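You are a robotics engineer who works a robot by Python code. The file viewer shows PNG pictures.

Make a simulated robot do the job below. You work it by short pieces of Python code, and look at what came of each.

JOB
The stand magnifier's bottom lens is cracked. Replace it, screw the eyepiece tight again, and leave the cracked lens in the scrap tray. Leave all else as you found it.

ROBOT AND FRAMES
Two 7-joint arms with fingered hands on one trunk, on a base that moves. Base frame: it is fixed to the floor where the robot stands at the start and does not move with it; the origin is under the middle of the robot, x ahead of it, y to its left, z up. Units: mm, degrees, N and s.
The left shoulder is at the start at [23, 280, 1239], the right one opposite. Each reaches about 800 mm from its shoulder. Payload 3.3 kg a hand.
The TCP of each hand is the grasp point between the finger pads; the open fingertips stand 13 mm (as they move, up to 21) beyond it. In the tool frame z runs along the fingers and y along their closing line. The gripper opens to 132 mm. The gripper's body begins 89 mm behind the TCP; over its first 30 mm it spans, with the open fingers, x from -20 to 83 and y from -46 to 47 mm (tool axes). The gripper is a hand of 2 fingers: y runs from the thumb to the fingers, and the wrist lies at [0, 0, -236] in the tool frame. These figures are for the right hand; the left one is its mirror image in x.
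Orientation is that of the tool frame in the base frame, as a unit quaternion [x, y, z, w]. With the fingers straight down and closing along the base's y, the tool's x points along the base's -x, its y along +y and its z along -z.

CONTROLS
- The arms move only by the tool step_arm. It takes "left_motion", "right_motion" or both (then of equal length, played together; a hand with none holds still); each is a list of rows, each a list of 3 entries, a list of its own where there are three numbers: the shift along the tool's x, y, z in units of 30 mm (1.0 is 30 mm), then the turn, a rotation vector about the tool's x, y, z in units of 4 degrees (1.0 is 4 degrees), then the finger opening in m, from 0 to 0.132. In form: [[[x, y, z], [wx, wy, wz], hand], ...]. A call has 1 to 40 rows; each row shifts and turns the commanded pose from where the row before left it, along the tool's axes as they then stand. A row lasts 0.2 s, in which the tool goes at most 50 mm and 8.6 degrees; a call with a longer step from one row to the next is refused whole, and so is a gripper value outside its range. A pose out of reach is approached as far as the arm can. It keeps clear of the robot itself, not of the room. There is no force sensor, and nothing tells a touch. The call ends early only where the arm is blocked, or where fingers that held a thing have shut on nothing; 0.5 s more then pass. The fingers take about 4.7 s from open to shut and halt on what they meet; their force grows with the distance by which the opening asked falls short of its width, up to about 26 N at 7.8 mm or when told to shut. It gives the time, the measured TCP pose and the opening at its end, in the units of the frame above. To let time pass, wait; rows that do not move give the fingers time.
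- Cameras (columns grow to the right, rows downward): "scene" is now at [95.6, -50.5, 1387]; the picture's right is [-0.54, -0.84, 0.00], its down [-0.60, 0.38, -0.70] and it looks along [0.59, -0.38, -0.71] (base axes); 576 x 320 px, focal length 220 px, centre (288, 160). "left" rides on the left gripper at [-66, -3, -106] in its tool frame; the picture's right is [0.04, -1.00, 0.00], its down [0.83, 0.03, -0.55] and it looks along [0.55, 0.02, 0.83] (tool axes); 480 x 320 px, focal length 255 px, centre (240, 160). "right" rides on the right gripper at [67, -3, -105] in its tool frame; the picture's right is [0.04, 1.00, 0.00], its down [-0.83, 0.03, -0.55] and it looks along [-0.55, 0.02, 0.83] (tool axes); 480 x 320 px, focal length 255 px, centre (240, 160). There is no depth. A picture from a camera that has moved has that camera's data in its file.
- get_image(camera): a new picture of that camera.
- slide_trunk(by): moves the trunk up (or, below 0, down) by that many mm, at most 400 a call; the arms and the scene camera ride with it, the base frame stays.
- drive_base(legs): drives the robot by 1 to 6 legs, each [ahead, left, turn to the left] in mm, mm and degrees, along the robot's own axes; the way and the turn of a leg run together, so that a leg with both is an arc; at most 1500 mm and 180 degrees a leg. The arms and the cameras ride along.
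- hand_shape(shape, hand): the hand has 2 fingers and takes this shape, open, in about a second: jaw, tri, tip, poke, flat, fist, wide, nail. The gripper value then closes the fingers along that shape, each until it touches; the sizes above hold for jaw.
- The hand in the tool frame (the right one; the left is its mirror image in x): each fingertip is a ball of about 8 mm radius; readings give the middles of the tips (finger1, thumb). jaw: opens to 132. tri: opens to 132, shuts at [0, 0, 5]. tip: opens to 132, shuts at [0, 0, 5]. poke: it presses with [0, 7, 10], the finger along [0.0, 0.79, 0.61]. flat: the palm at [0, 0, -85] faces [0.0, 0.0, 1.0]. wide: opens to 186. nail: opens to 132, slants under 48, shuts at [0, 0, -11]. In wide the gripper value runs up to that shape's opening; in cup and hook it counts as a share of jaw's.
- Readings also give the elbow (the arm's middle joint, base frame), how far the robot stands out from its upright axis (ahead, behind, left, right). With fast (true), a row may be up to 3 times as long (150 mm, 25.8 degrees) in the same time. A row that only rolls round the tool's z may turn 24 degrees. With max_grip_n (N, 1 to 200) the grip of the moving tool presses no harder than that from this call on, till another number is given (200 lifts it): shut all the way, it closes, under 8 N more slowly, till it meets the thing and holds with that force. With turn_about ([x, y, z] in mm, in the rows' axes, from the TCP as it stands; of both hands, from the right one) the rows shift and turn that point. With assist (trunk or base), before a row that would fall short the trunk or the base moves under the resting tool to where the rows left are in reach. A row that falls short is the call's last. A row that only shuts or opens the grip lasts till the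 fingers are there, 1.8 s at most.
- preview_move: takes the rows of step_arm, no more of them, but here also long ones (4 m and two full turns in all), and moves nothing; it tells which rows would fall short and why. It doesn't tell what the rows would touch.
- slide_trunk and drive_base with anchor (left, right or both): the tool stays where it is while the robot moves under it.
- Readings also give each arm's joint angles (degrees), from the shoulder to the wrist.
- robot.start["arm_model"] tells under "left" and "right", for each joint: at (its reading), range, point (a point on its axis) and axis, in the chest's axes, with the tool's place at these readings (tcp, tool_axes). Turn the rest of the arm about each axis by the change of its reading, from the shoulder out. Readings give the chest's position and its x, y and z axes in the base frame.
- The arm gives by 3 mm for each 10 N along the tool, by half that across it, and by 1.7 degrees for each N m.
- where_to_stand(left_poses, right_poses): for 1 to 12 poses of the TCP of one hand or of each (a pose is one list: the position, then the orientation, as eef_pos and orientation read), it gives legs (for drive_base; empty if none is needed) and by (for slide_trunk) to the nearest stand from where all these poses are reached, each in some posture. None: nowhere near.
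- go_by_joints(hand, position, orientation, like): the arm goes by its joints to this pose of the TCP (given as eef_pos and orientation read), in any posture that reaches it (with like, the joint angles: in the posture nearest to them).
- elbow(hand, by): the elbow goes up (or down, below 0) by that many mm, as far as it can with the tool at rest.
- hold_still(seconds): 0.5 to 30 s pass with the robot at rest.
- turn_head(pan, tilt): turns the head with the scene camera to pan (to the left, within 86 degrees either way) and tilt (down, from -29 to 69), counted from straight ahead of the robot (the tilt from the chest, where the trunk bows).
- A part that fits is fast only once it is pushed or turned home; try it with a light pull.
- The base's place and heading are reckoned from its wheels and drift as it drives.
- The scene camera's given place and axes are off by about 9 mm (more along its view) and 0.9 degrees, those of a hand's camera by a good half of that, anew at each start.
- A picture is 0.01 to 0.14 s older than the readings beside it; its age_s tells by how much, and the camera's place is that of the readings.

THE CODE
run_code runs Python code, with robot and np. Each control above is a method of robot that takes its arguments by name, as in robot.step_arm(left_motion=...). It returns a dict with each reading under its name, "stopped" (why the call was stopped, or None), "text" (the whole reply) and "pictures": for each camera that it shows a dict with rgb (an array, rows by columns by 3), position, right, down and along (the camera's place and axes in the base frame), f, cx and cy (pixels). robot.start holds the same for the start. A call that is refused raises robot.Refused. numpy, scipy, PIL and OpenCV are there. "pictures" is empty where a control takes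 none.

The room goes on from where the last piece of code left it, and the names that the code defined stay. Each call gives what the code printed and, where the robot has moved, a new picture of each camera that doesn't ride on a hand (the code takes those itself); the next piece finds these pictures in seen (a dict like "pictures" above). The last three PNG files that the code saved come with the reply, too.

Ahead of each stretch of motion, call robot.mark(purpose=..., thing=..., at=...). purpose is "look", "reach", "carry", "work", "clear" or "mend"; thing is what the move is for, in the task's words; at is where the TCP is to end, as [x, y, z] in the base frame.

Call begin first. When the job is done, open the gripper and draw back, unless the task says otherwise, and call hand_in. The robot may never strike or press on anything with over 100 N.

Request:
begin()

```text
The code runs in /workdir/runs/start0.
time: 0.0
left_eef_pos: [346.9, 14.0, 1095.9]
left_orientation: [0.0, 1.0, 0.0, -0.001]
left_width: 131.9
left_shape: jaw
left_fingertips: [[-0.2, 74.0, 4.1], [0.3, -75.3, 4.5]]
left_joint angles: [125.6, -8.2, -98.5, 81.3, -81.8, 35.8, -90.5]
left_elbow: [258.8, 212.7, 1397.0]
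right_eef_pos: [325.5, -248.7, 1086.4]
right_orientation: [0.0, 1.0, 0.001, 0.001]
right_width: 131.9
right_shape: jaw
right_fingertips: [[0.0, 73.6, 4.7], [0.4, -74.2, 5.5]]
right_joint angles: [139.4, 34.2, -117.6, 122.0, -70.7, 33.8, 84.0]
right_elbow: [198.9, -425.3, 1418.2]
trunk travel left (down, up): [-520.0, 241.0]
robot x, y, heading: [-2.1, 1.4, -0.2]
stands out: [438.0, 280.0, 337.0, 495.0]
chest position: [8.5, -1.5, 1238.4]
chest axes: [[0.9998, 0.0, -0.0191], [0.0, 1.0, 0.0014], [0.0191, -0.0014, 0.9998]]
head pan, tilt: [-32.7, 45.3]
at 0 s; pictures: scene
```

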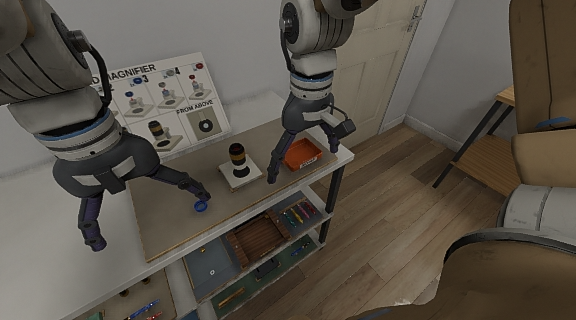

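```python
from PIL import Image
import json
print(robot.start.keys())
print(robot.start['text'])
print(robot.start['arm_model'])
def save(p,name,s=3,crop=None):
    im=Image.fromarray(p['rgb'].astype(np.uint8))
    if crop: im=im.crop(crop)
    im=im.resize((int(im.width*s),int(im.height*s)),Image.LANCZOS)
    im.save(name)
P={}
for c in ['scene','left','right']:
    r=robot.get_image(camera=c)
    p=r['pictures'][c]; P[c]=p
    print(c,{k:v for k,v in p.items() if k!='rgb'})
    save(p,c+'.png')
```

```text
dict_keys(['stopped', 'text', 'time', 'left_eef_pos', 'left_orientation', 'left_width', 'left_shape', 'left_fingertips', 'left_joint angles', 'left_elbow', 'right_eef_pos', 'right_orientation', 'right_width', 'right_shape', 'right_fingertips', 'right_joint angles', 'right_elbow', 'trunk travel left (down, up)', 'robot x, y, heading', 'stands out', 'chest position', 'chest axes', 'head pan, tilt', 'pictures', 'arm_model'])
time: 0.0
left_eef_pos: [346.9, 14.0, 1095.9]
left_orientation: [0.0, 1.0, 0.0, -0.001]
left_width: 131.9
left_shape: jaw
left_fingertips: [[-0.2, 74.0, 4.1], [0.3, -75.3, 4.5]]
left_joint angles: [125.6, -8.2, -98.5, 81.3, -81.8, 35.8, -90.5]
left_elbow: [258.8, 212.7, 1397.0]
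right_eef_pos: [325.5, -248.7, 1086.4]
right_orientation: [0.0, 1.0, 0.001, 0.001]
right_width: 131.9
right_shape: jaw
right_fingertips: [[0.0, 73.6, 4.7], [0.4, -74.2, 5.5]]
right_joint angles: [139.4, 34.2, -117.6, 122.0, -70.7, 33.8, 84.0]
right_elbow: [198.9, -425.3, 1418.2]
trunk travel left (down, up): [-520.0, 241.0]
robot x, y, heading: [-2.1, 1.4, -0.2]
stands out: [438.0, 280.0, 337.0, 495.0]
chest position: [8.5, -1.5, 1238.4]
chest axes: [[0.9998, 0.0, -0.0191], [0.0, 1.0, 0.0014], [0.0191, -0.0014, 0.9998]]
head pan, tilt: [-32.7, 45.3]
{'left': {'at': [125.59, -8.21, -98.51, 81.3, -81.79, 35.78, -90.46], 'range': [[-66.0, 170.0], [-23.0, 147.0], [-147.0, 147.0], [2.0, 144.0], [-84.0, 84.0], [-115.0, 115.0], [-172.0, 172.0]], 'point': [[15.7, 215.8, 0.6], [15.7, 281.9, 0.5], [85.9, 269.5, 51.1], [248.7, 212.8, 163.4], [289.9, 17.2, 158.4], [332.5, 17.3, 102.0], [333.8, 17.2, 47.0]], 'axis': [[0.0, -1.0, 0.0014], [-0.5848, 0.0011, 0.8112], [-0.8028, 0.142, -0.579], [0.5955, 0.1454, -0.7901], [-0.7978, -0.0077, -0.6028], [-0.0078, 1.0, -0.0026], [-0.0226, 0.0024, 0.9997]], 'slides': [False, False, False, False, False, False, False], 'tcp': [337.9, 16.8, -134.3], 'tool_axes': [[-0.9997, 0.0001, -0.0226], [0.0002, 1.0, -0.0024], [0.0226, -0.0024, -0.9997]]}, 'right': {'at': [139.39, 34.21, -117.61, 122.03, -70.74, 33.85, 83.99], 'range': [[-66.0, 170.0], [-23.0, 147.0], [-147.0, 147.0], [2.0, 144.0], [-84.0, 84.0], [-115.0, 115.0], [-172.0, 172.0]], 'point': [[15.7, -212.5, 1.2], [15.7, -278.5, 1.3], [62.5, -327.6, 56.4], [190.9, -421.3, 187.1], [271.1, -241.7, 150.3], [311.6, -246.0, 92.4], [312.9, -246.0, 37.4]], 'axis': [[0.0, -1.0, 0.0014], [0.7614, -0.0009, -0.6483], [0.5361, -0.5614, 0.6304], [-0.5058, 0.3843, 0.7723], [0.8129, -0.0872, 0.5758], [0.1056, 0.9944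, 0.0015], [0.0229, -0.0009, -0.9997]], 'slides': [False, False, False, False, False, False, False], 'tcp': [317.0, -246.2, -143.9], 'tool_axes': [[-0.9997, 0.0008, -0.0229], [0.0008, 1.0, -0.0009], [0.0229, -0.0009, -0.9997]]}}
scene {'position': array([  95.6,  -50.5, 1387. ]), 'right': array([-5.396e-01, -8.420e-01,  7.000e-04]), 'down': array([-0.6006,  0.3843, -0.7011]), 'along': array([ 0.59  , -0.3787, -0.713 ]), 'f': 219.7, 'cx': 288.0, 'cy': 160.0, 'age_s': 0.045}
left {'position': array([ 412.4,   11.9, 1200.7]), 'right': array([-4.110e-02, -9.992e-01, -1.000e-04]), 'down': array([-0.8328,  0.0342,  0.5525]), 'along': array([-0.552 ,  0.0228, -0.8335]), 'f': 255.3, 'cx': 240.0, 'cy': 160.0, 'age_s': 0.04}
right {'position': array([ 259.8, -251.6, 1190.7]), 'right': array([-0.0383,  0.9993,  0.0026]), 'down': array([0.8321, 0.0306, 0.5538]), 'along': array([ 0.5533,  0.0234, -0.8326]), 'f': 255.3, 'cx': 240.0, 'cy': 160.0, 'age_s': 0.04}
at 0 s; pictures: scene.png, left.png, right.png
```

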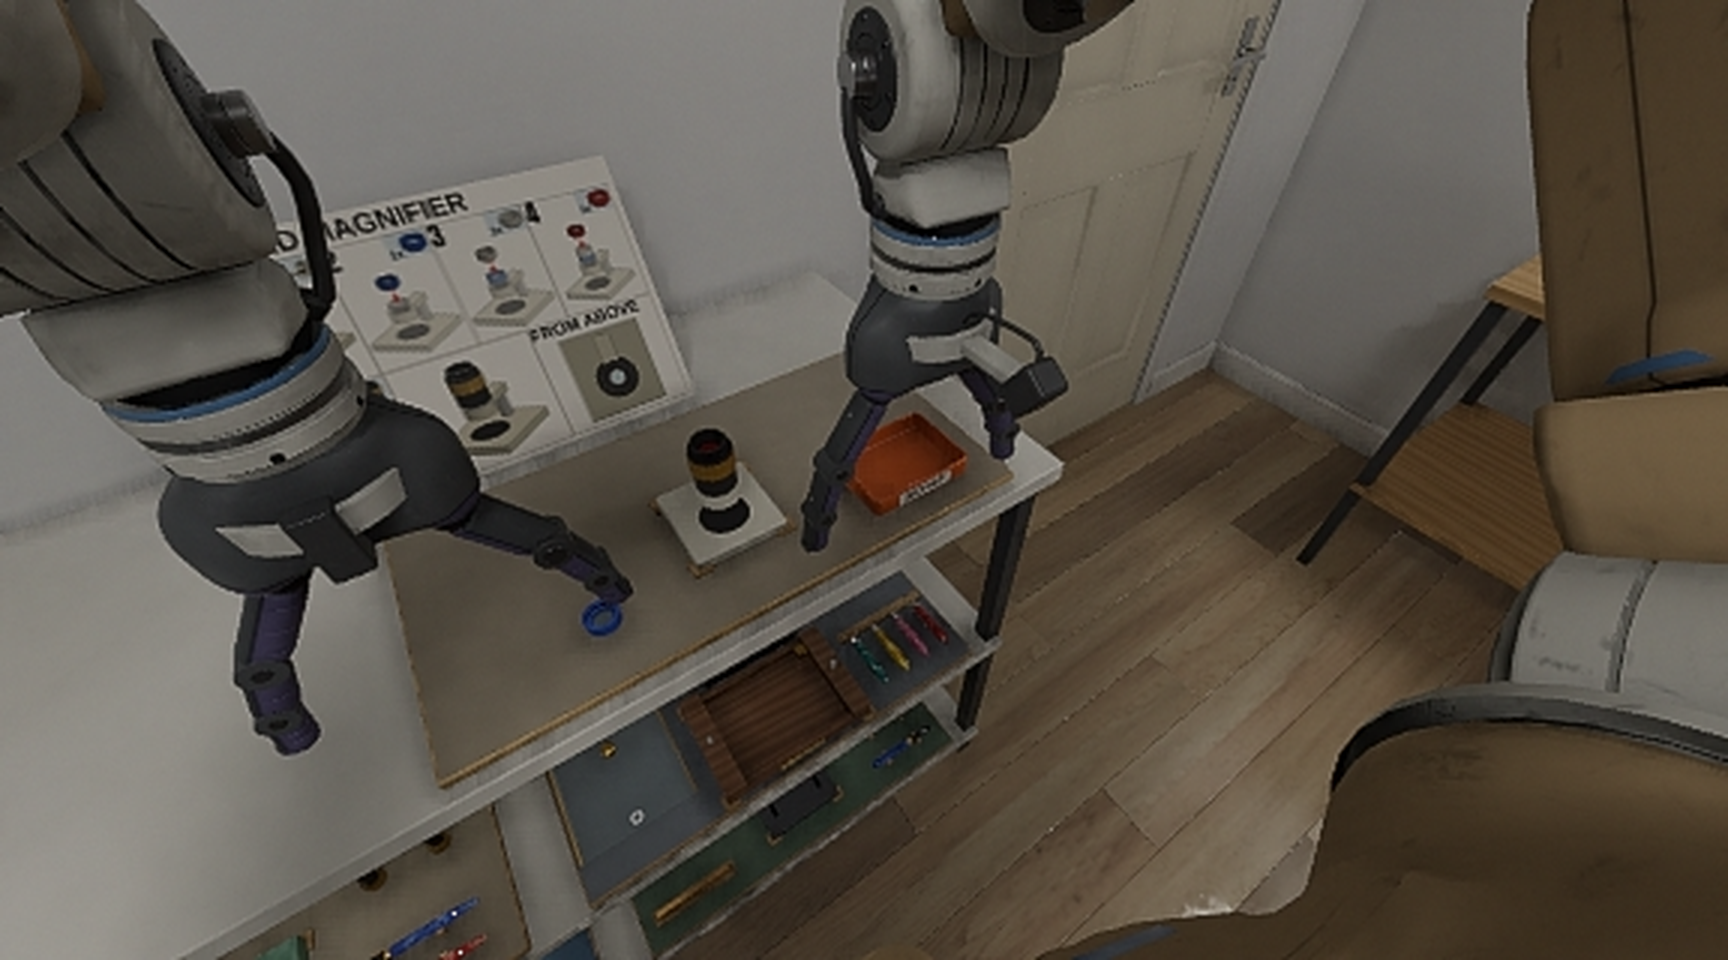

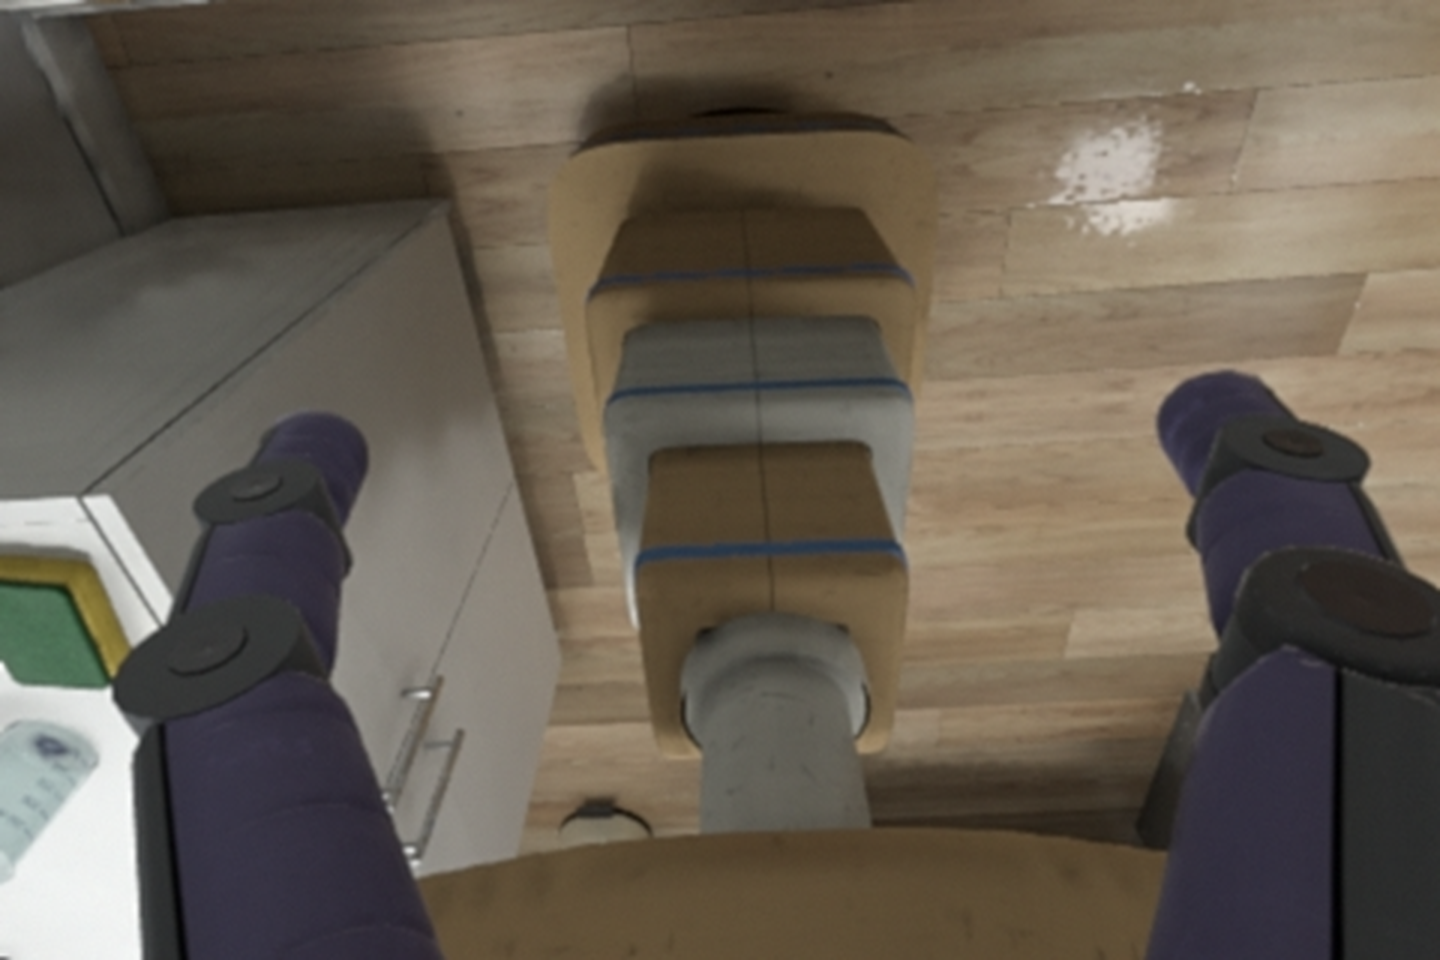

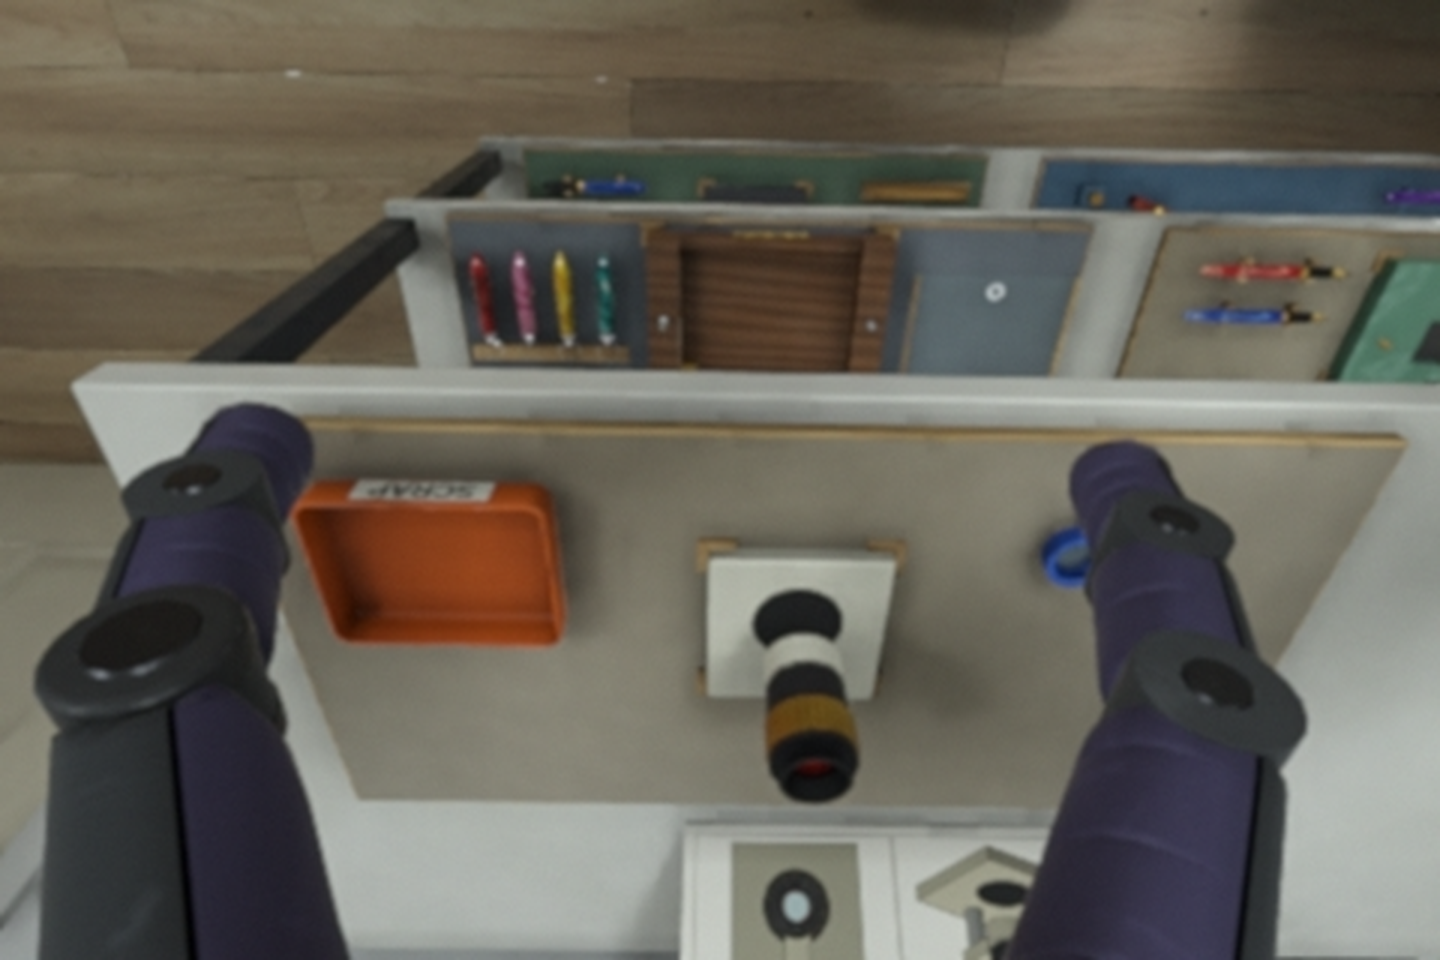

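```python
save(P['scene'],'a.png',8,(85,45,240,165))
save(P['scene'],'b.png',8,(180,125,340,225))
save(P['right'],'c.png',8,(210,160,380,320))
def ray(p,u,v):
    d=p['along']+p['right']*(u-p['cx'])/p['f']+p['down']*(v-p['cy'])/p['f']
    return np.array(p['position'],float),d/np.linalg.norm(d)
def tri(obs):
    A=np.zeros((3,3));b=np.zeros(3)
    rs=[ray(*o) for o in obs]
    for o,d in rs:
        M=np.eye(3)-np.outer(d,d);A+=M;b+=M@o
    x=np.linalg.solve(A,b)
    return x,[np.linalg.norm(np.cross(x-o,d)) for o,d in rs]
def onz(p,u,v,z):
    o,d=ray(p,u,v);return o+d*(z-o[2])/d[2]
def proj(p,X):
    d=np.array(X,float)-p['position']
    return np.stack([p['cx']+p['f']*(d@p['right'])/(d@p['along']),p['cy']+p['f']*(d@p['down'])/(d@p['along'])],-1)
S,Rr=P['scene'],P['right']
for n,a,b in [('top',(709,438),(814,779)),('spot',(724,515),(797,620)),('matcorner',(441,783),(1404,443)),('tablecorner',(1062,463),(74,385)),('basecorner',(696,562),(897,559)),('basecorner2',(787,519),(708,558))]:
    print(n,tri([(S,a[0]/3,a[1]/3),(Rr,b[0]/3,b[1]/3)]))
```

```text
top (array([ 600.46190569, -188.26318145,  945.47422714]), [np.float64(4.235544413105423), np.float64(4.235544413105548)])
spot (array([ 606.87705943, -186.52618941,  822.96372145]), [np.float64(4.205027401416542), np.float64(4.205027401416704)])
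matcorner (array([458.12122859, 133.77736162, 826.61013679]), [np.float64(4.508375005415453), np.float64(4.508375005415493)])
tablecorner (array([ 440.43745013, -554.6006    ,  849.62248961]), [np.float64(5.784901795668731), np.float64(5.784901795668731)])
basecorner (array([ 552.3734631 , -131.67162819,  828.98117013]), [np.float64(1.2762898665186504), np.float64(1.2762898665184614)])
basecorner2 (array([ 566.57067614, -246.33806706,  814.66610406]), [np.float64(2.0126204170127253), np.float64(2.012620417012896)])
at 0 s; pictures: a.png, b.png, c.png
```

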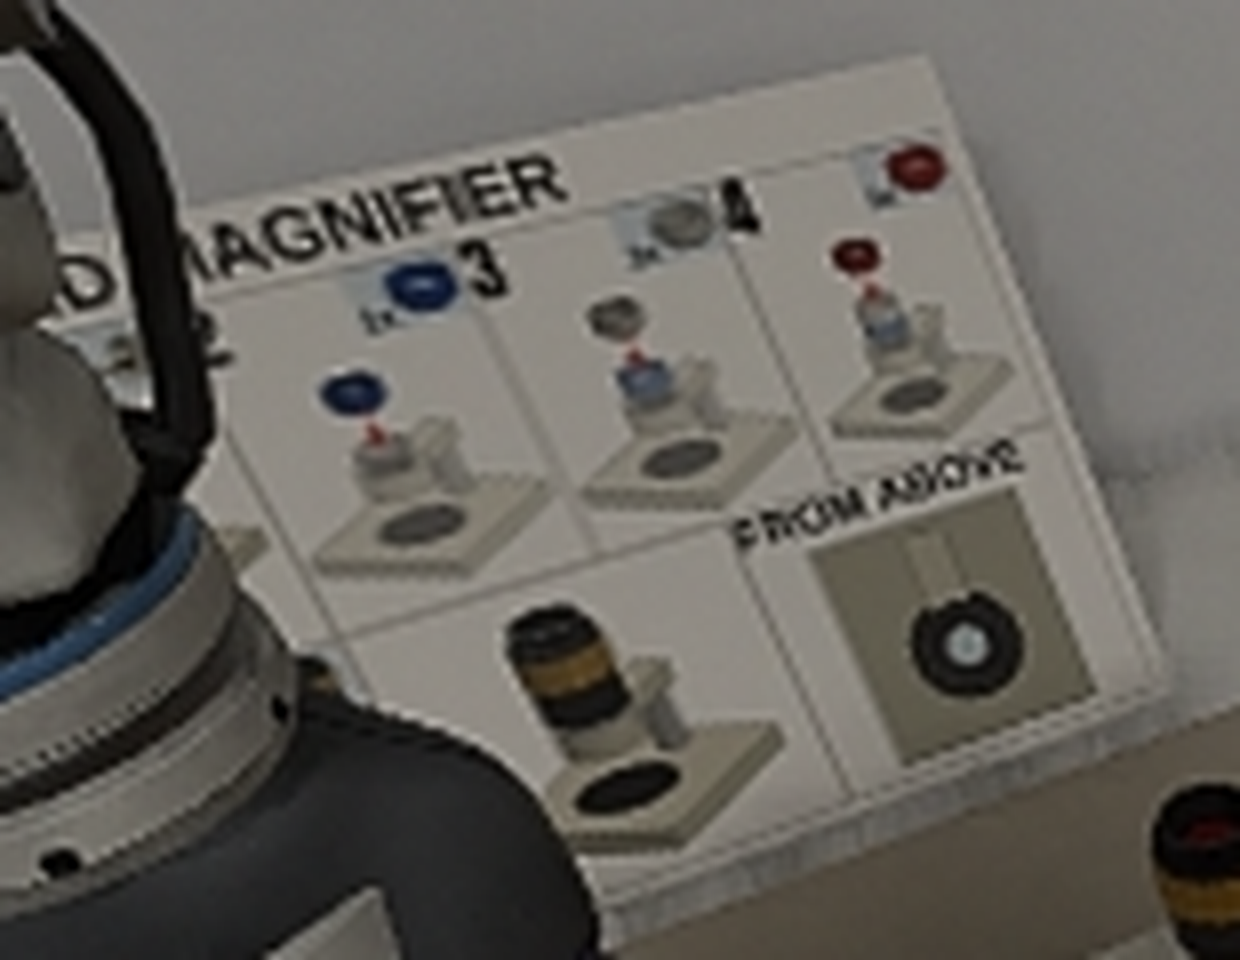

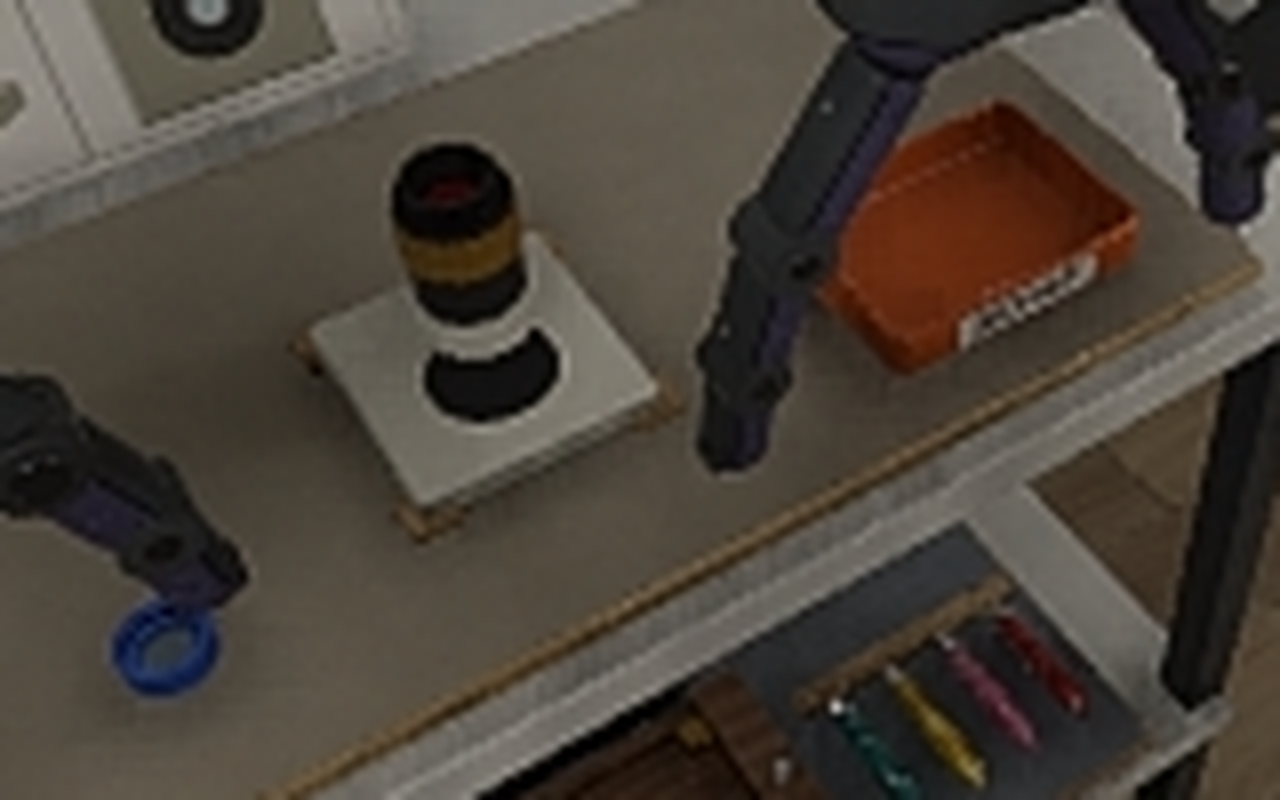

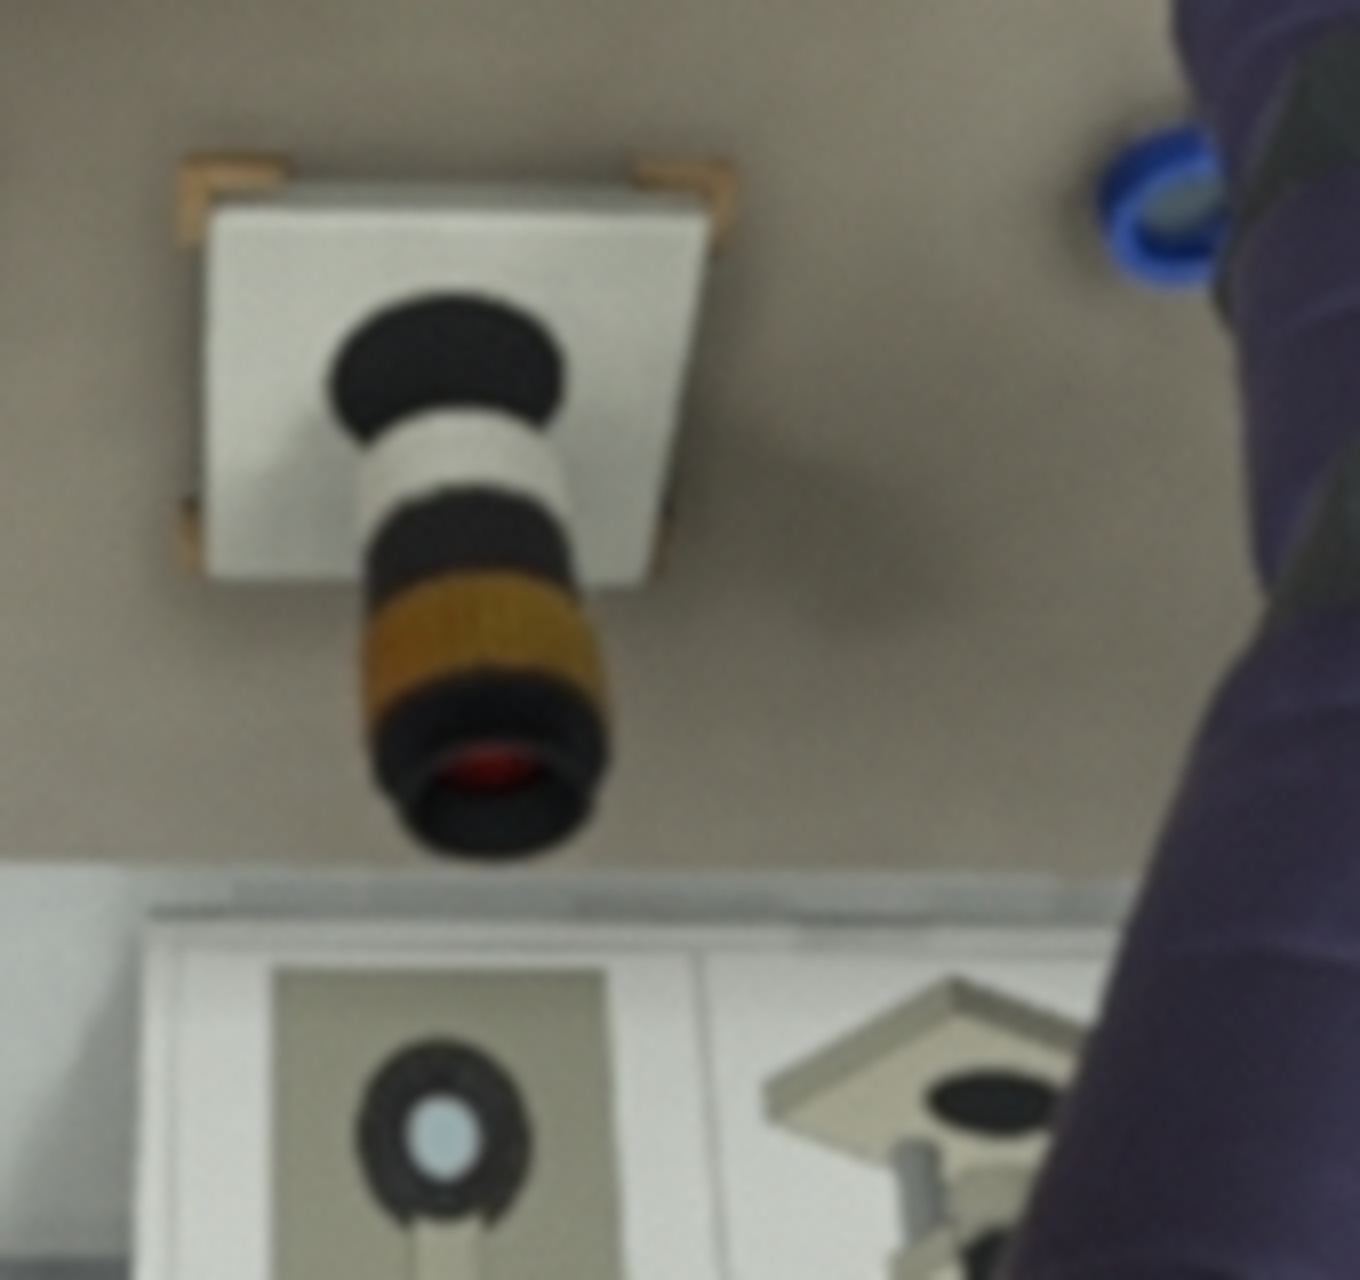

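```python
from scipy.spatial.transform import Rotation as Rot, Slerp
R0=Rot.from_quat([0,1,0,0])
def Ry(yaw): return Rot.from_euler('z',yaw,degrees=True)*R0   # yaw ccw from above
last=robot.get_image(camera='right')
print(last.keys())
cmd={'p':np.array(robot.start['right_eef_pos'],float),'R':Rot.from_quat(robot.start['right_orientation']),'w':132.0,'yaw':0.0}
def rows_for(poses,p0=None,Rc=None):
    p=cmd['p'].copy() if p0 is None else np.array(p0,float); R=cmd['R'] if Rc is None else Rc
    rows=[]
    for (q,Rq,w) in poses:
        d=R.inv().apply(np.array(q)-p)/30
        rv=(R.inv()*Rq).as_rotvec(degrees=True)/4
        rows.append([[float(a) for a in d],[float(a) for a in rv],float(w)/1000])
        p=np.array(q,float);R=Rq
    return rows
def lin(p0,y0,w0,p1,y1,w1,n):
    return [(np.array(p0)+(np.array(p1,float)-np.array(p0))*t,Ry(y0+(y1-y0)*t),w0+(w1-w0)*t) for t in np.linspace(0,1,n+1)[1:]]
for y0 in [-60,-90,-120]:
    ps=lin(cmd['p'],0,132,[600,-187,990],y0,80,10)+lin([600,-187,990],y0,80,[600,-187,925],y0,80,2)+lin([600,-187,925],y0,80,[600,-187,925],y0+360,80,24)
    r=robot.preview_move(right_motion=rows_for(ps)); print(y0,r['text'])
```

```text
dict_keys(['stopped', 'text', 'taken', 'pictures'])
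-60 right hand would fall short: row 8, 9, 10, 11, 12, 13, 14, 15, 16, 17, 18, 19, 20, 21, 22, 23, 24, 25, 26, 27, 28, 29, 30, 31, 32, 33, 34, 35, 36 (row 8: joint 3 at its end (1 is at the shoulder); short by 14.0 mm and 3.0 degrees; no clear posture reaches the last pose from here; it does with the base 100.0 mm ahead and 0.0 to the left; it does with the tool turned by [15.0, -26.0, 0.0] degrees about the base axes; with assist the robot looks for a place from which the rows are in reach)
right fingertips at the last pose, as now bent (base frame): [[663.0, -150.0, 920.0], [535.0, -224.0, 921.0]]
-90 right hand would fall short: row 8, 9, 10, 11, 12, 13, 14, 15, 16, 17, 18, 19, 20, 21, 22, 23, 24, 25, 26, 27, 28, 29, 30, 31, 32, 33, 34, 35, 36 (row 8: joint 3 at its end (1 is at the shoulder); short by 14.0 mm and 4.0 degrees; no clear posture reaches the last pose from here; it does with the base 100.0 mm ahead and 0.0 to the left; it does with the tool turned by [21.0, -21.0, 0.0] degrees about the base axes; with assist the robot looks for a place from which the rows are in reach)
right fingertips at the last pose, as now bent (base frame): [[673.0, -187.0, 920.0], [525.0, -186.0, 921.0]]
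-120 right hand would fall short: row 8, 9, 10, 11, 12, 13, 14, 15, 16, 17, 18, 19, 20, 21, 22, 23, 24, 25, 26, 27, 28, 29, 30, 31, 32, 33, 34, 35, 36 (row 8: joint 3 at its end (1 is at the shoulder); short by 14.0 mm and 5.0 degrees; no clear posture reaches the last pose from here; it does with the base 100.0 mm ahead and 0.0 to the left; it does with the tool turned by [8.0, -29.0, 0.0] degrees about the base axes; with assist the robot looks for a place from which the rows are in reach)
right fingertips at the last pose, as now bent (base frame): [[663.0, -224.0, 920.0], [535.0, -150.0, 920.0]]
at 0 s; pictures: scene
```

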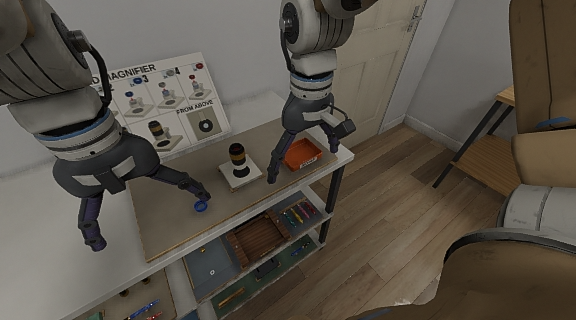

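```python
from scipy.optimize import least_squares, minimize
AM=robot.start['arm_model']
def fk(side,q):
    m=AM[side];R=np.eye(3);t=np.zeros(3);pts=[]
    for i in range(7):
        a=np.array(m['axis'][i]);a/=np.linalg.norm(a);p=np.array(m['point'][i])
        pts.append(R@p+t)
        Ri=Rot.from_rotvec(a*np.radians(q[i]-m['at'][i])).as_matrix()
        t=t+R@(p-Ri@p);R=R@Ri
    return R@np.array(m['tcp'])+t,R@np.array(m['tool_axes']).T,pts
q=[0,1,0,0]
targets=[[600,-187,1010],[600,-187,925],[600,-187,880],[555,-20,835],[560,-400,850],[540,-290,880],[620,-70,840],[560,-400,950]]
print(robot.where_to_stand(right_poses=[t+q for t in targets])['text'])
print(onz(S,601/3,617/3,828),onz(Rr,435/3,570/3,835))
def best(side,pc,yaw=0):
    m=AM[side];rg=np.array(m['range']);Rt=Ry(yaw).as_matrix()
    def con(x):
        p,R,_=fk(side,x[:7]);return np.r_[(p-pc)/10,Rot.from_matrix(Rt.T@R).as_rotvec(degrees=True)]
    r=minimize(lambda x:-x[7],np.r_[m['at'],0],constraints=[{'type':'eq','fun':con},{'type':'ineq','fun':lambda x:np.r_[x[:6]-rg[:6,0]-x[7],rg[:6,1]-x[:6]-x[7]]}],method='SLSQP',options={'maxiter':100})
    return r.x,np.abs(con(r.x)).max()
for x in [350,400,450,500,550]:
  for y in [0,-190,-400]:
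    print(x,y,[ (z,round(best('right',np.array([x,y,z]))[0][7])) for z in [-150,-230,-320,-410]])
```

```text
legs: [[75.0, 0.0, 0.0], [0.0, 0.0, 30.0]]
by: 0.0
[538.41933282 -26.31639454 828.        ] [ 567.75179561 -411.21787983  835.        ]
350 0 [(-150, 10), (-230, 11), (-320, 11), (-410, 9)]
350 -190 [(-150, 23), (-230, 24), (-320, 24), (-410, 25)]
350 -400 [(-150, 7), (-230, 11), (-320, 17), (-410, 24)]
400 0 [(-150, 3), (-230, 6), (-320, 6), (-410, 1)]
400 -190 [(-150, 20), (-230, 22), (-320, 23), (-410, 25)]
400 -400 [(-150, 8), (-230, 13), (-320, 18), (-410, 25)]
450 0 [(-150, -3), (-230, -3), (-320, -4), (-410, -13)]
450 -190 [(-150, 17), (-230, 20), (-320, 22), (-410, 24)]
450 -400 [(-150, 6), (-230, 13), (-320, 18), (-410, 24)]
500 0 [(-150, -856657581447), (-230, -23), (-320, -1987505493914472), (-410, -18836444449208988)]
500 -190 [(-150, 4), (-230, 15), (-320, 19), (-410, 19)]
500 -400 [(-150, -14), (-230, 8), (-320, 16), (-410, 13)]
550 0 [(-150, -28), (-230, -4187065423025680), (-320, -82717955682800416), (-410, -85769353623822192)]
550 -190 [(-150, -24), (-230, -18), (-320, -18), (-410, -4812547174554201)]
550 -400 [(-150, -35), (-230, -27), (-320, -23), (-410, -8183722454646910)]
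at 0 s; pictures: scene
```

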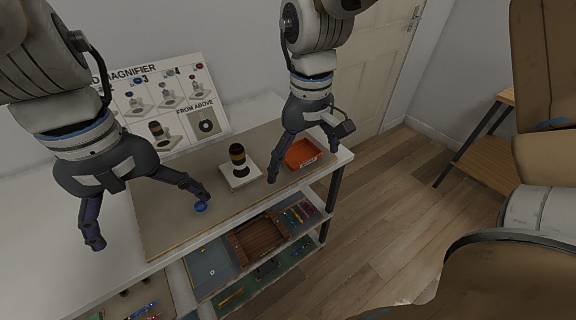

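```python
for n,a,b in [('shelf2',(1000,642),(386,207)),('shelf3',(975,735),(480,143))]:
    print(n,tri([(S,a[0]/3,a[1]/3),(Rr,b[0]/3,b[1]/3)]))
L=P['left']
for z in [0,150,250,350]: print(z,onz(L,750/3,118/3,z),onz(L,552/3,200/3,z),onz(L,935/3,190/3,z))
print(onz(L,445/3,203/3,0),onz(L,170/3,215/3,0))
print(onz(Rr,700/3,392/3,818),onz(Rr,1300/3,405/3,818))
tg=[[600,-187,1020],[600,-187,925],[600,-187,880],[538,-26,835],[538,-26,930],[568,-411,850],[568,-411,940],[540,-290,880]]
for bx,by,th in [(130,50,0),(140,70,0),(120,40,10),(110,20,15),(75,0,30)]:
  for dz in [0]:
    Rb=Rot.from_euler('z',th,degrees=True)
    print(bx,by,th,dz,[round(best('right',Rb.inv().apply(np.array(t)-[bx,by,1238+dz])-[8,0,0])[0][7]) for t in tg])
```

```text
shelf2 (array([ 495.34082956, -609.6896116 ,  311.64707812]), [np.float64(3.678715382618367), np.float64(3.6787153826183374)])
shelf3 (array([ 501.7274513, -618.1877736, -113.8419203]), [np.float64(0.944189608495794), np.float64(0.9441896084957461)])
0 [236.90890549 -23.75194814   0.        ] [135.80901508 277.99001123   0.        ] [ 126.59017205 -299.74255981    0.        ]
150 [258.83250354 -19.29805273 150.        ] [170.36273186 244.74815091 150.        ] [ 162.29557239 -260.80995053  150.        ]
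250 [273.44823557 -16.32878912 250.        ] [193.39854305 222.5869107  250.        ] [ 186.09917262 -234.85487767  250.        ]
350 [288.0639676  -13.35952551 350.        ] [216.43435424 200.42567049 350.        ] [ 209.90277285 -208.89980481  350.        ]
[138.10759649 440.91697708   0.        ] [137.78327631 865.61732828   0.        ]
[ 450.53477461 -254.18252328  818.        ] [446.3112962   75.73343333 818.        ]
130 50 0 0 [18, 21, 22, 19, 21, 22, 15, 22]
140 70 0 0 [18, 21, 23, 23, 24, 22, 15, 21]
120 40 10 0 [16, 20, 22, 25, 24, 22, 12, 20]
110 20 15 0 [16, 20, 22, 25, 24, 21, 9, 19]
75 0 30 0 [9, 16, 20, 25, 22, -12, 32, 12]
at 0 s; pictures: none, as the robot has not moved
```

```python
robot.mark(purpose='reach',thing='eyepiece of the stand magnifier',at=[450,-189,1086])
r=robot.drive_base(legs=[[125,60,0]]); print(r['text'])
H=[{'pic':Rr,'p':np.array(robot.start['right_eef_pos']),'q':np.array(robot.start['right_orientation']),'tips':robot.start['right_fingertips']}]
def snap(r,name='right.png',s=3):
    p=robot.get_image(camera='right')['pictures']['right']
    H.append({'pic':p,'p':np.array(r['right_eef_pos']),'q':np.array(r['right_orientation']),'tips':r['right_fingertips']})
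    save(p,name,s); print('H index',len(H)-1,p['position']); return p
p=snap(r)
S1=robot.get_image(camera='scene')['pictures']['scene']; save(S1,'scene.png')
print(r['right_eef_pos'],r['right_orientation'])
```

```text
time: 2.2
left_eef_pos: [469.7, 74.3, 1096.1]
left_orientation: [0.0, 1.0, 0.001, -0.001]
left_width: 131.9
left_shape: jaw
left_fingertips: [[-0.2, 74.0, 4.1], [0.3, -75.3, 4.5]]
left_joint angles: [125.6, -8.3, -98.6, 81.1, -81.8, 35.9, -90.6]
left_elbow: [384.7, 271.1, 1393.7]
right_eef_pos: [448.4, -187.1, 1086.1]
right_orientation: [0.0, 1.0, 0.002, 0.001]
right_width: 131.9
right_shape: jaw
right_fingertips: [[0.0, 73.6, 4.7], [0.4, -74.2, 5.5]]
right_joint angles: [139.4, 34.3, -117.6, 122.1, -70.7, 33.9, 84.0]
right_elbow: [325.6, -363.3, 1422.7]
trunk travel left (down, up): [-520.0, 241.0]
robot x, y, heading: [120.6, 60.6, -0.1]
stands out: [438.0, 308.0, 337.0, 495.0]
chest position: [130.4, 59.3, 1238.1]
chest axes: [[0.9998, -0.0001, -0.0189], [0.0002, 1.0, 0.0014], [0.0189, -0.0014, 0.9998]]
head pan, tilt: [-32.7, 45.3]
H index 1 [ 381.2 -190.7 1190.9]
[448.4, -187.1, 1086.1] [0.0, 1.0, 0.002, 0.001]
at 2 s; pictures: scene, right.png, scene.png
```

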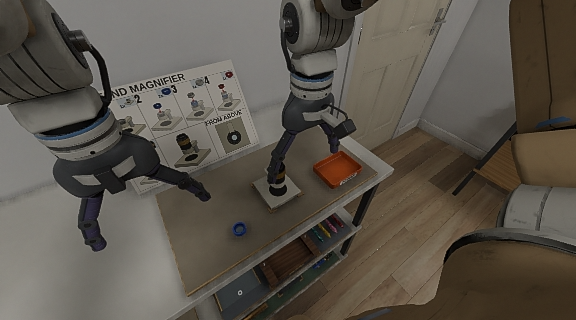

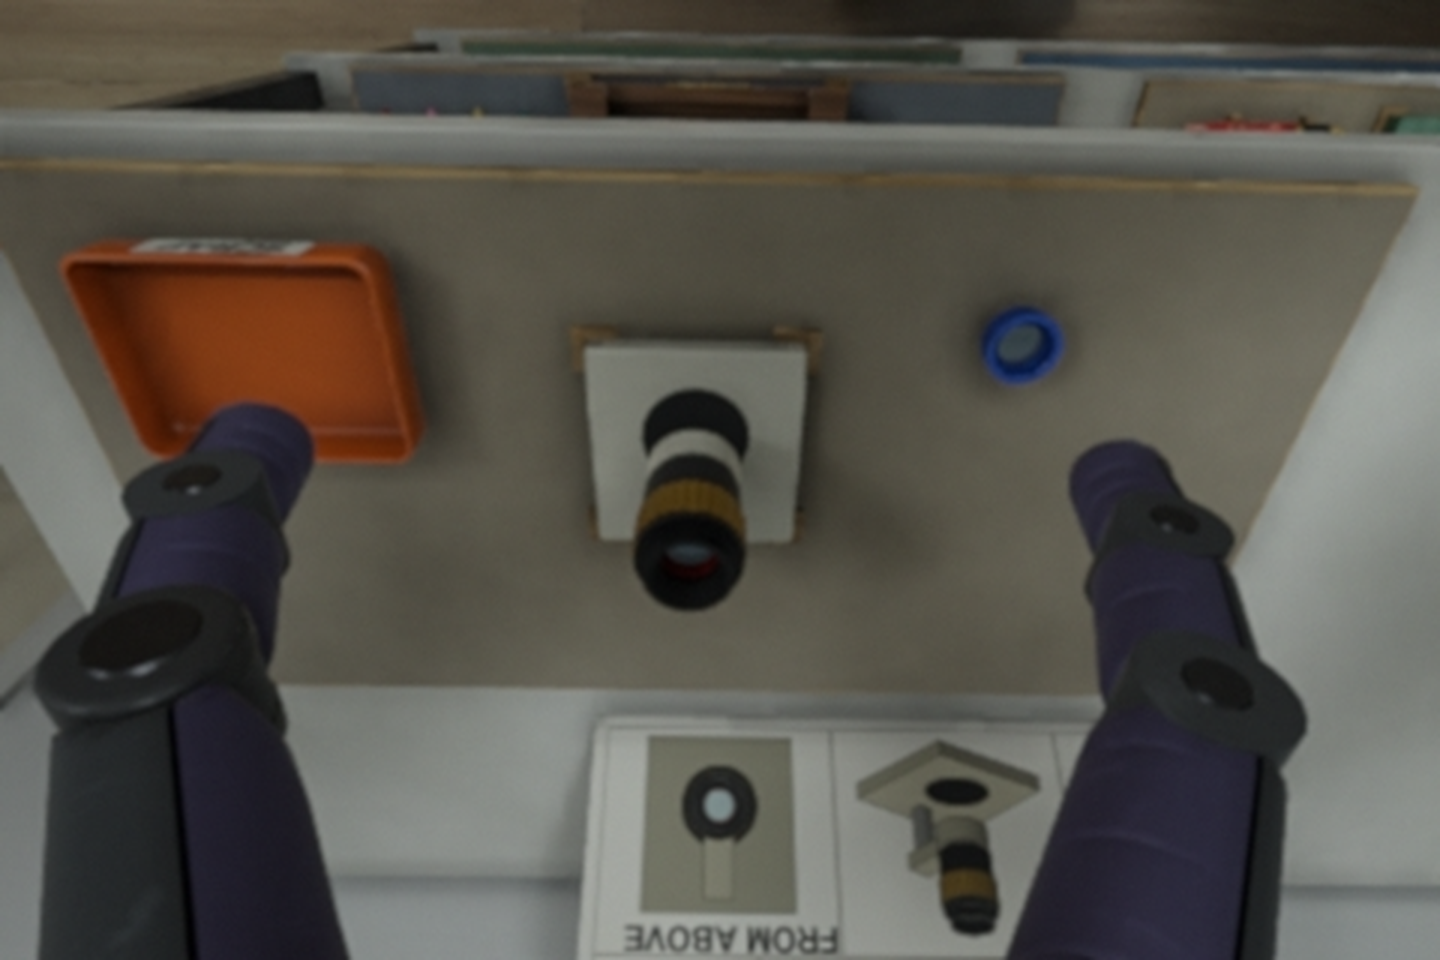

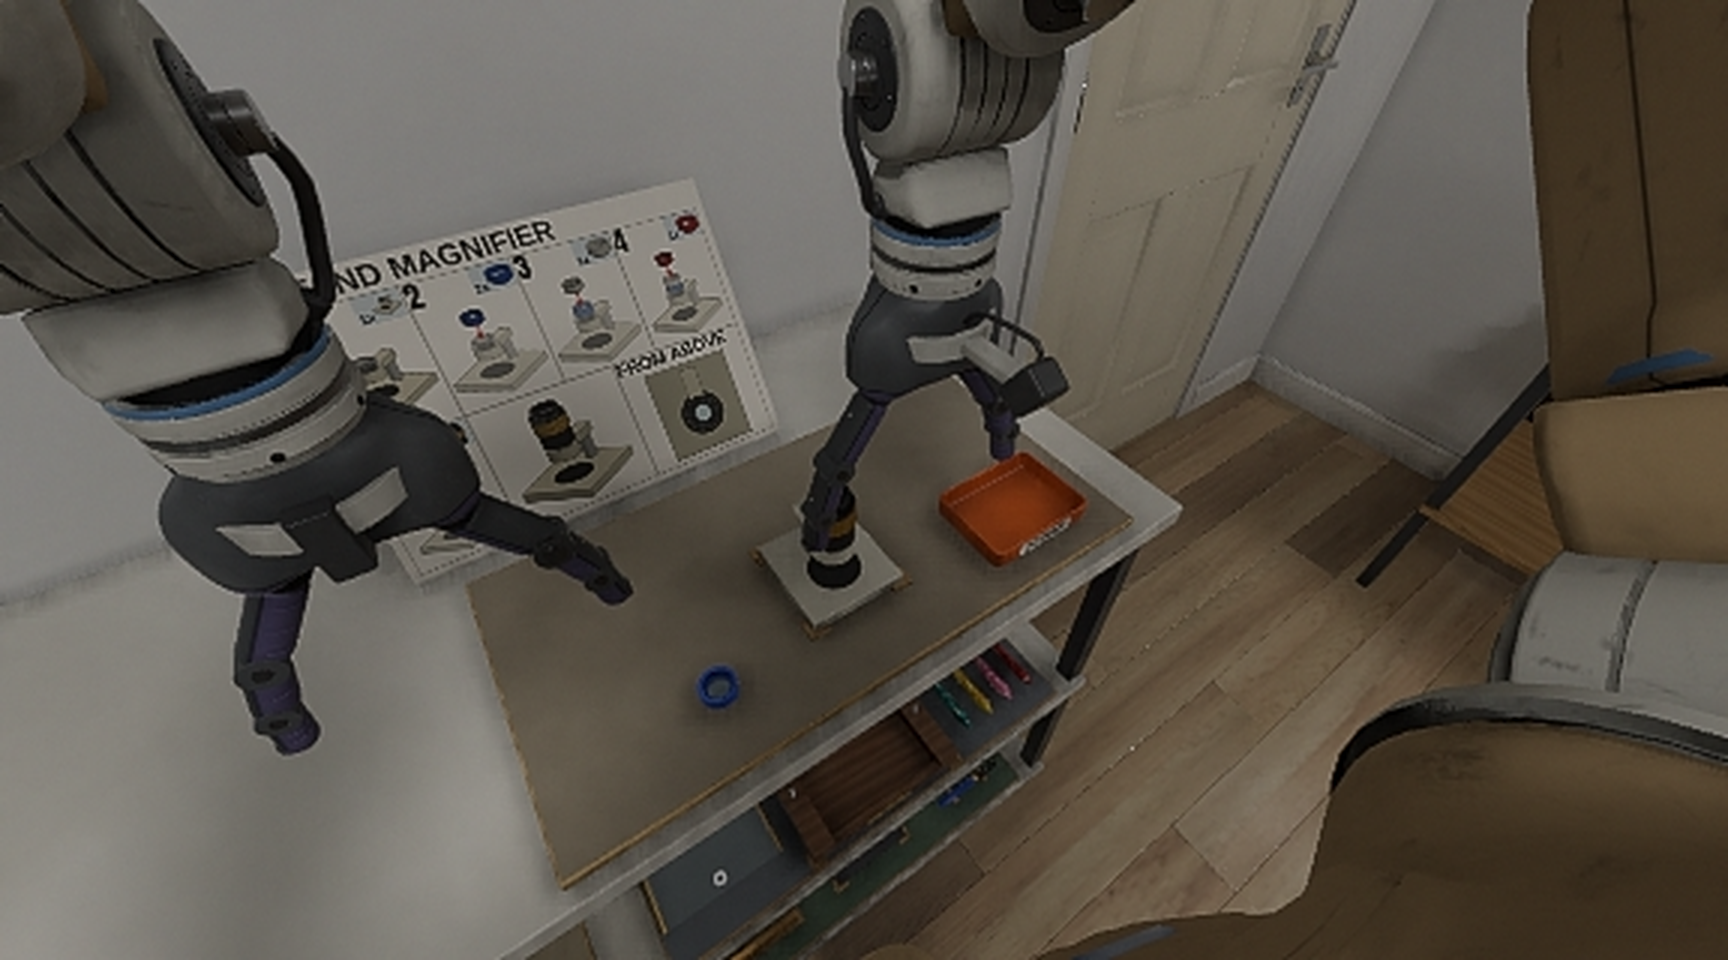

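```python
R1=H[1]['pic']
save(R1,'a.png',10,(180,100,290,210))
save(R1,'b.png',16,(315,90,365,140))
Image.fromarray(R1['rgb']).crop((270,235,360,320)).rotate(180).resize((1080,1020),Image.LANCZOS).save('c.png')
for n,a,b,c,d in [('top',(814,779),(690,568),(709,438),None),('spot',(797,620),(696,434),(724,515),(834,568)),('matcorner',(1404,443),(1416,192),(441,783),(563,885)),('c1',(897,559),(806,349),(696,562),(815,622)),('c2',(708,558),(586,347),(787,519),(903,573)),('c3',(708,697),(600,540),None,None),('c4',(872,699),(793,542),(656,498),(760,550)),('lens',None,(1022,346),(601,617),(718,686))]:
    print(n)
    if a: print('  hand',tri([(Rr,a[0]/3,a[1]/3),(R1,b[0]/3,b[1]/3)]))
    if c and d: print('  scene',tri([(S,c[0]/3,c[1]/3),(S1,d[0]/3,d[1]/3)]))
    if d: print('  mix',tri([(R1,b[0]/3,b[1]/3),(S1,d[0]/3,d[1]/3)]))
for h in H:
    Rt=Rot.from_quat(h['q']);p=h['pic']
    print(Rt.inv().apply(p['position']-h['p']),Rt.inv().apply([p['right'],p['down'],p['along']]))
    print(proj(p,h['p']+Rt.apply(h['tips']))*3)
```

```text
top
  hand (array([ 565.25777031, -195.12328323,  974.39765503]), [np.float64(1.3338893673622403), np.float64(1.3338893673623973)])
spot
  hand (array([ 569.4837679 , -194.35862763,  867.89692151]), [np.float64(0.10056002618392046), np.float64(0.10056002618389352)])
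  scene (array([ 562.65738305, -175.34153814,  866.40646668]), [np.float64(0.3950737297205404), np.float64(0.39507372972048466)])
  mix (array([ 600.42162355, -195.13508507,  812.16397271]), [np.float64(1.304668660942672), np.float64(1.3046686609426732)])
matcorner
  hand (array([446.88533018, 105.63005209, 855.8918507 ]), [np.float64(0.018300032179981413), np.float64(0.018300032179902646)])
  scene (array([436.43420508, 124.03820587, 852.36780913]), [np.float64(0.12364865368908158), np.float64(0.1236486536890889)])
  mix (array([450.1876264 , 130.53551045, 825.78717856]), [np.float64(2.7334774524488914), np.float64(2.733477452448794)])
c1
  hand (array([ 522.44516592, -144.87032856,  868.13541135]), [np.float64(0.5330078006354952), np.float64(0.5330078006354557)])
  scene (array([ 512.97063352, -125.7736708 ,  876.54274477]), [np.float64(1.316288214057676), np.float64(1.316288214057816)])
  mix (array([ 540.20499688, -139.71443271,  829.81916077]), [np.float64(0.673555718585225), np.float64(0.6735557185852844)])
c2
  hand (array([ 527.73728007, -246.43623989,  864.44385759]), [np.float64(0.7098998831170944), np.float64(0.7098998831170193)])
  scene (array([ 519.91249029, -227.69680782,  868.84165992]), [np.float64(0.33211470086513717), np.float64(0.3321147008653332)])
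  mix (array([ 551.53988902, -254.08945148,  812.94851537]), [np.float64(1.1456897700766764), np.float64(1.145689770076784)])
c3
  hand (array([ 636.16283321, -243.82547709,  868.68144978]), [np.float64(0.05966098385074094), np.float64(0.05966098385075699)])
c4
  hand (array([ 633.1177279 , -141.41494907,  869.51292408]), [np.float64(0.38785649479814677), np.float64(0.3878564947979296)])
  scene (array([ 614.53355462, -122.06159648,  876.18537033]), [np.float64(0.09507820401138406), np.float64(0.09507820401130322)])
  mix (array([ 657.7615507 , -135.29721883,  829.20068368]), [np.float64(5.272018291641076), np.float64(5.272018291641086)])
lens
  scene (array([509.57479441, -28.69044623, 865.20774218]), [np.float64(0.9208335574178208), np.float64(0.9208335574178665)])
  mix (array([531.21747892, -31.80925528, 830.98579121]), [np.float64(1.719607660784234), np.float64(1.7196076607842596)])
[  65.49126322   -2.69126322 -104.43678253] [[ 3.82967220e-02  9.99303278e-01 -6.77993444e-04]
 [-8.33205872e-01  3.17058724e-02 -5.52072388e-01]
 [-5.51633650e-01  2.17336499e-02  8.33750067e-01]]
[[1158.06481024  460.58268709]
 [ 270.06976348  426.96420629]]
[  66.99025225   -3.1805045  -104.94775126] [[ 0.04040052  0.99919897  0.002216  ]
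 [-0.833006    0.034912   -0.55209987]
 [-0.55163361  0.02036721  0.83379307]]
[[1157.67660817  467.90118565]
 [ 278.60900524  431.9722286 ]]
at 2 s; pictures: a.png, b.png, c.png
```

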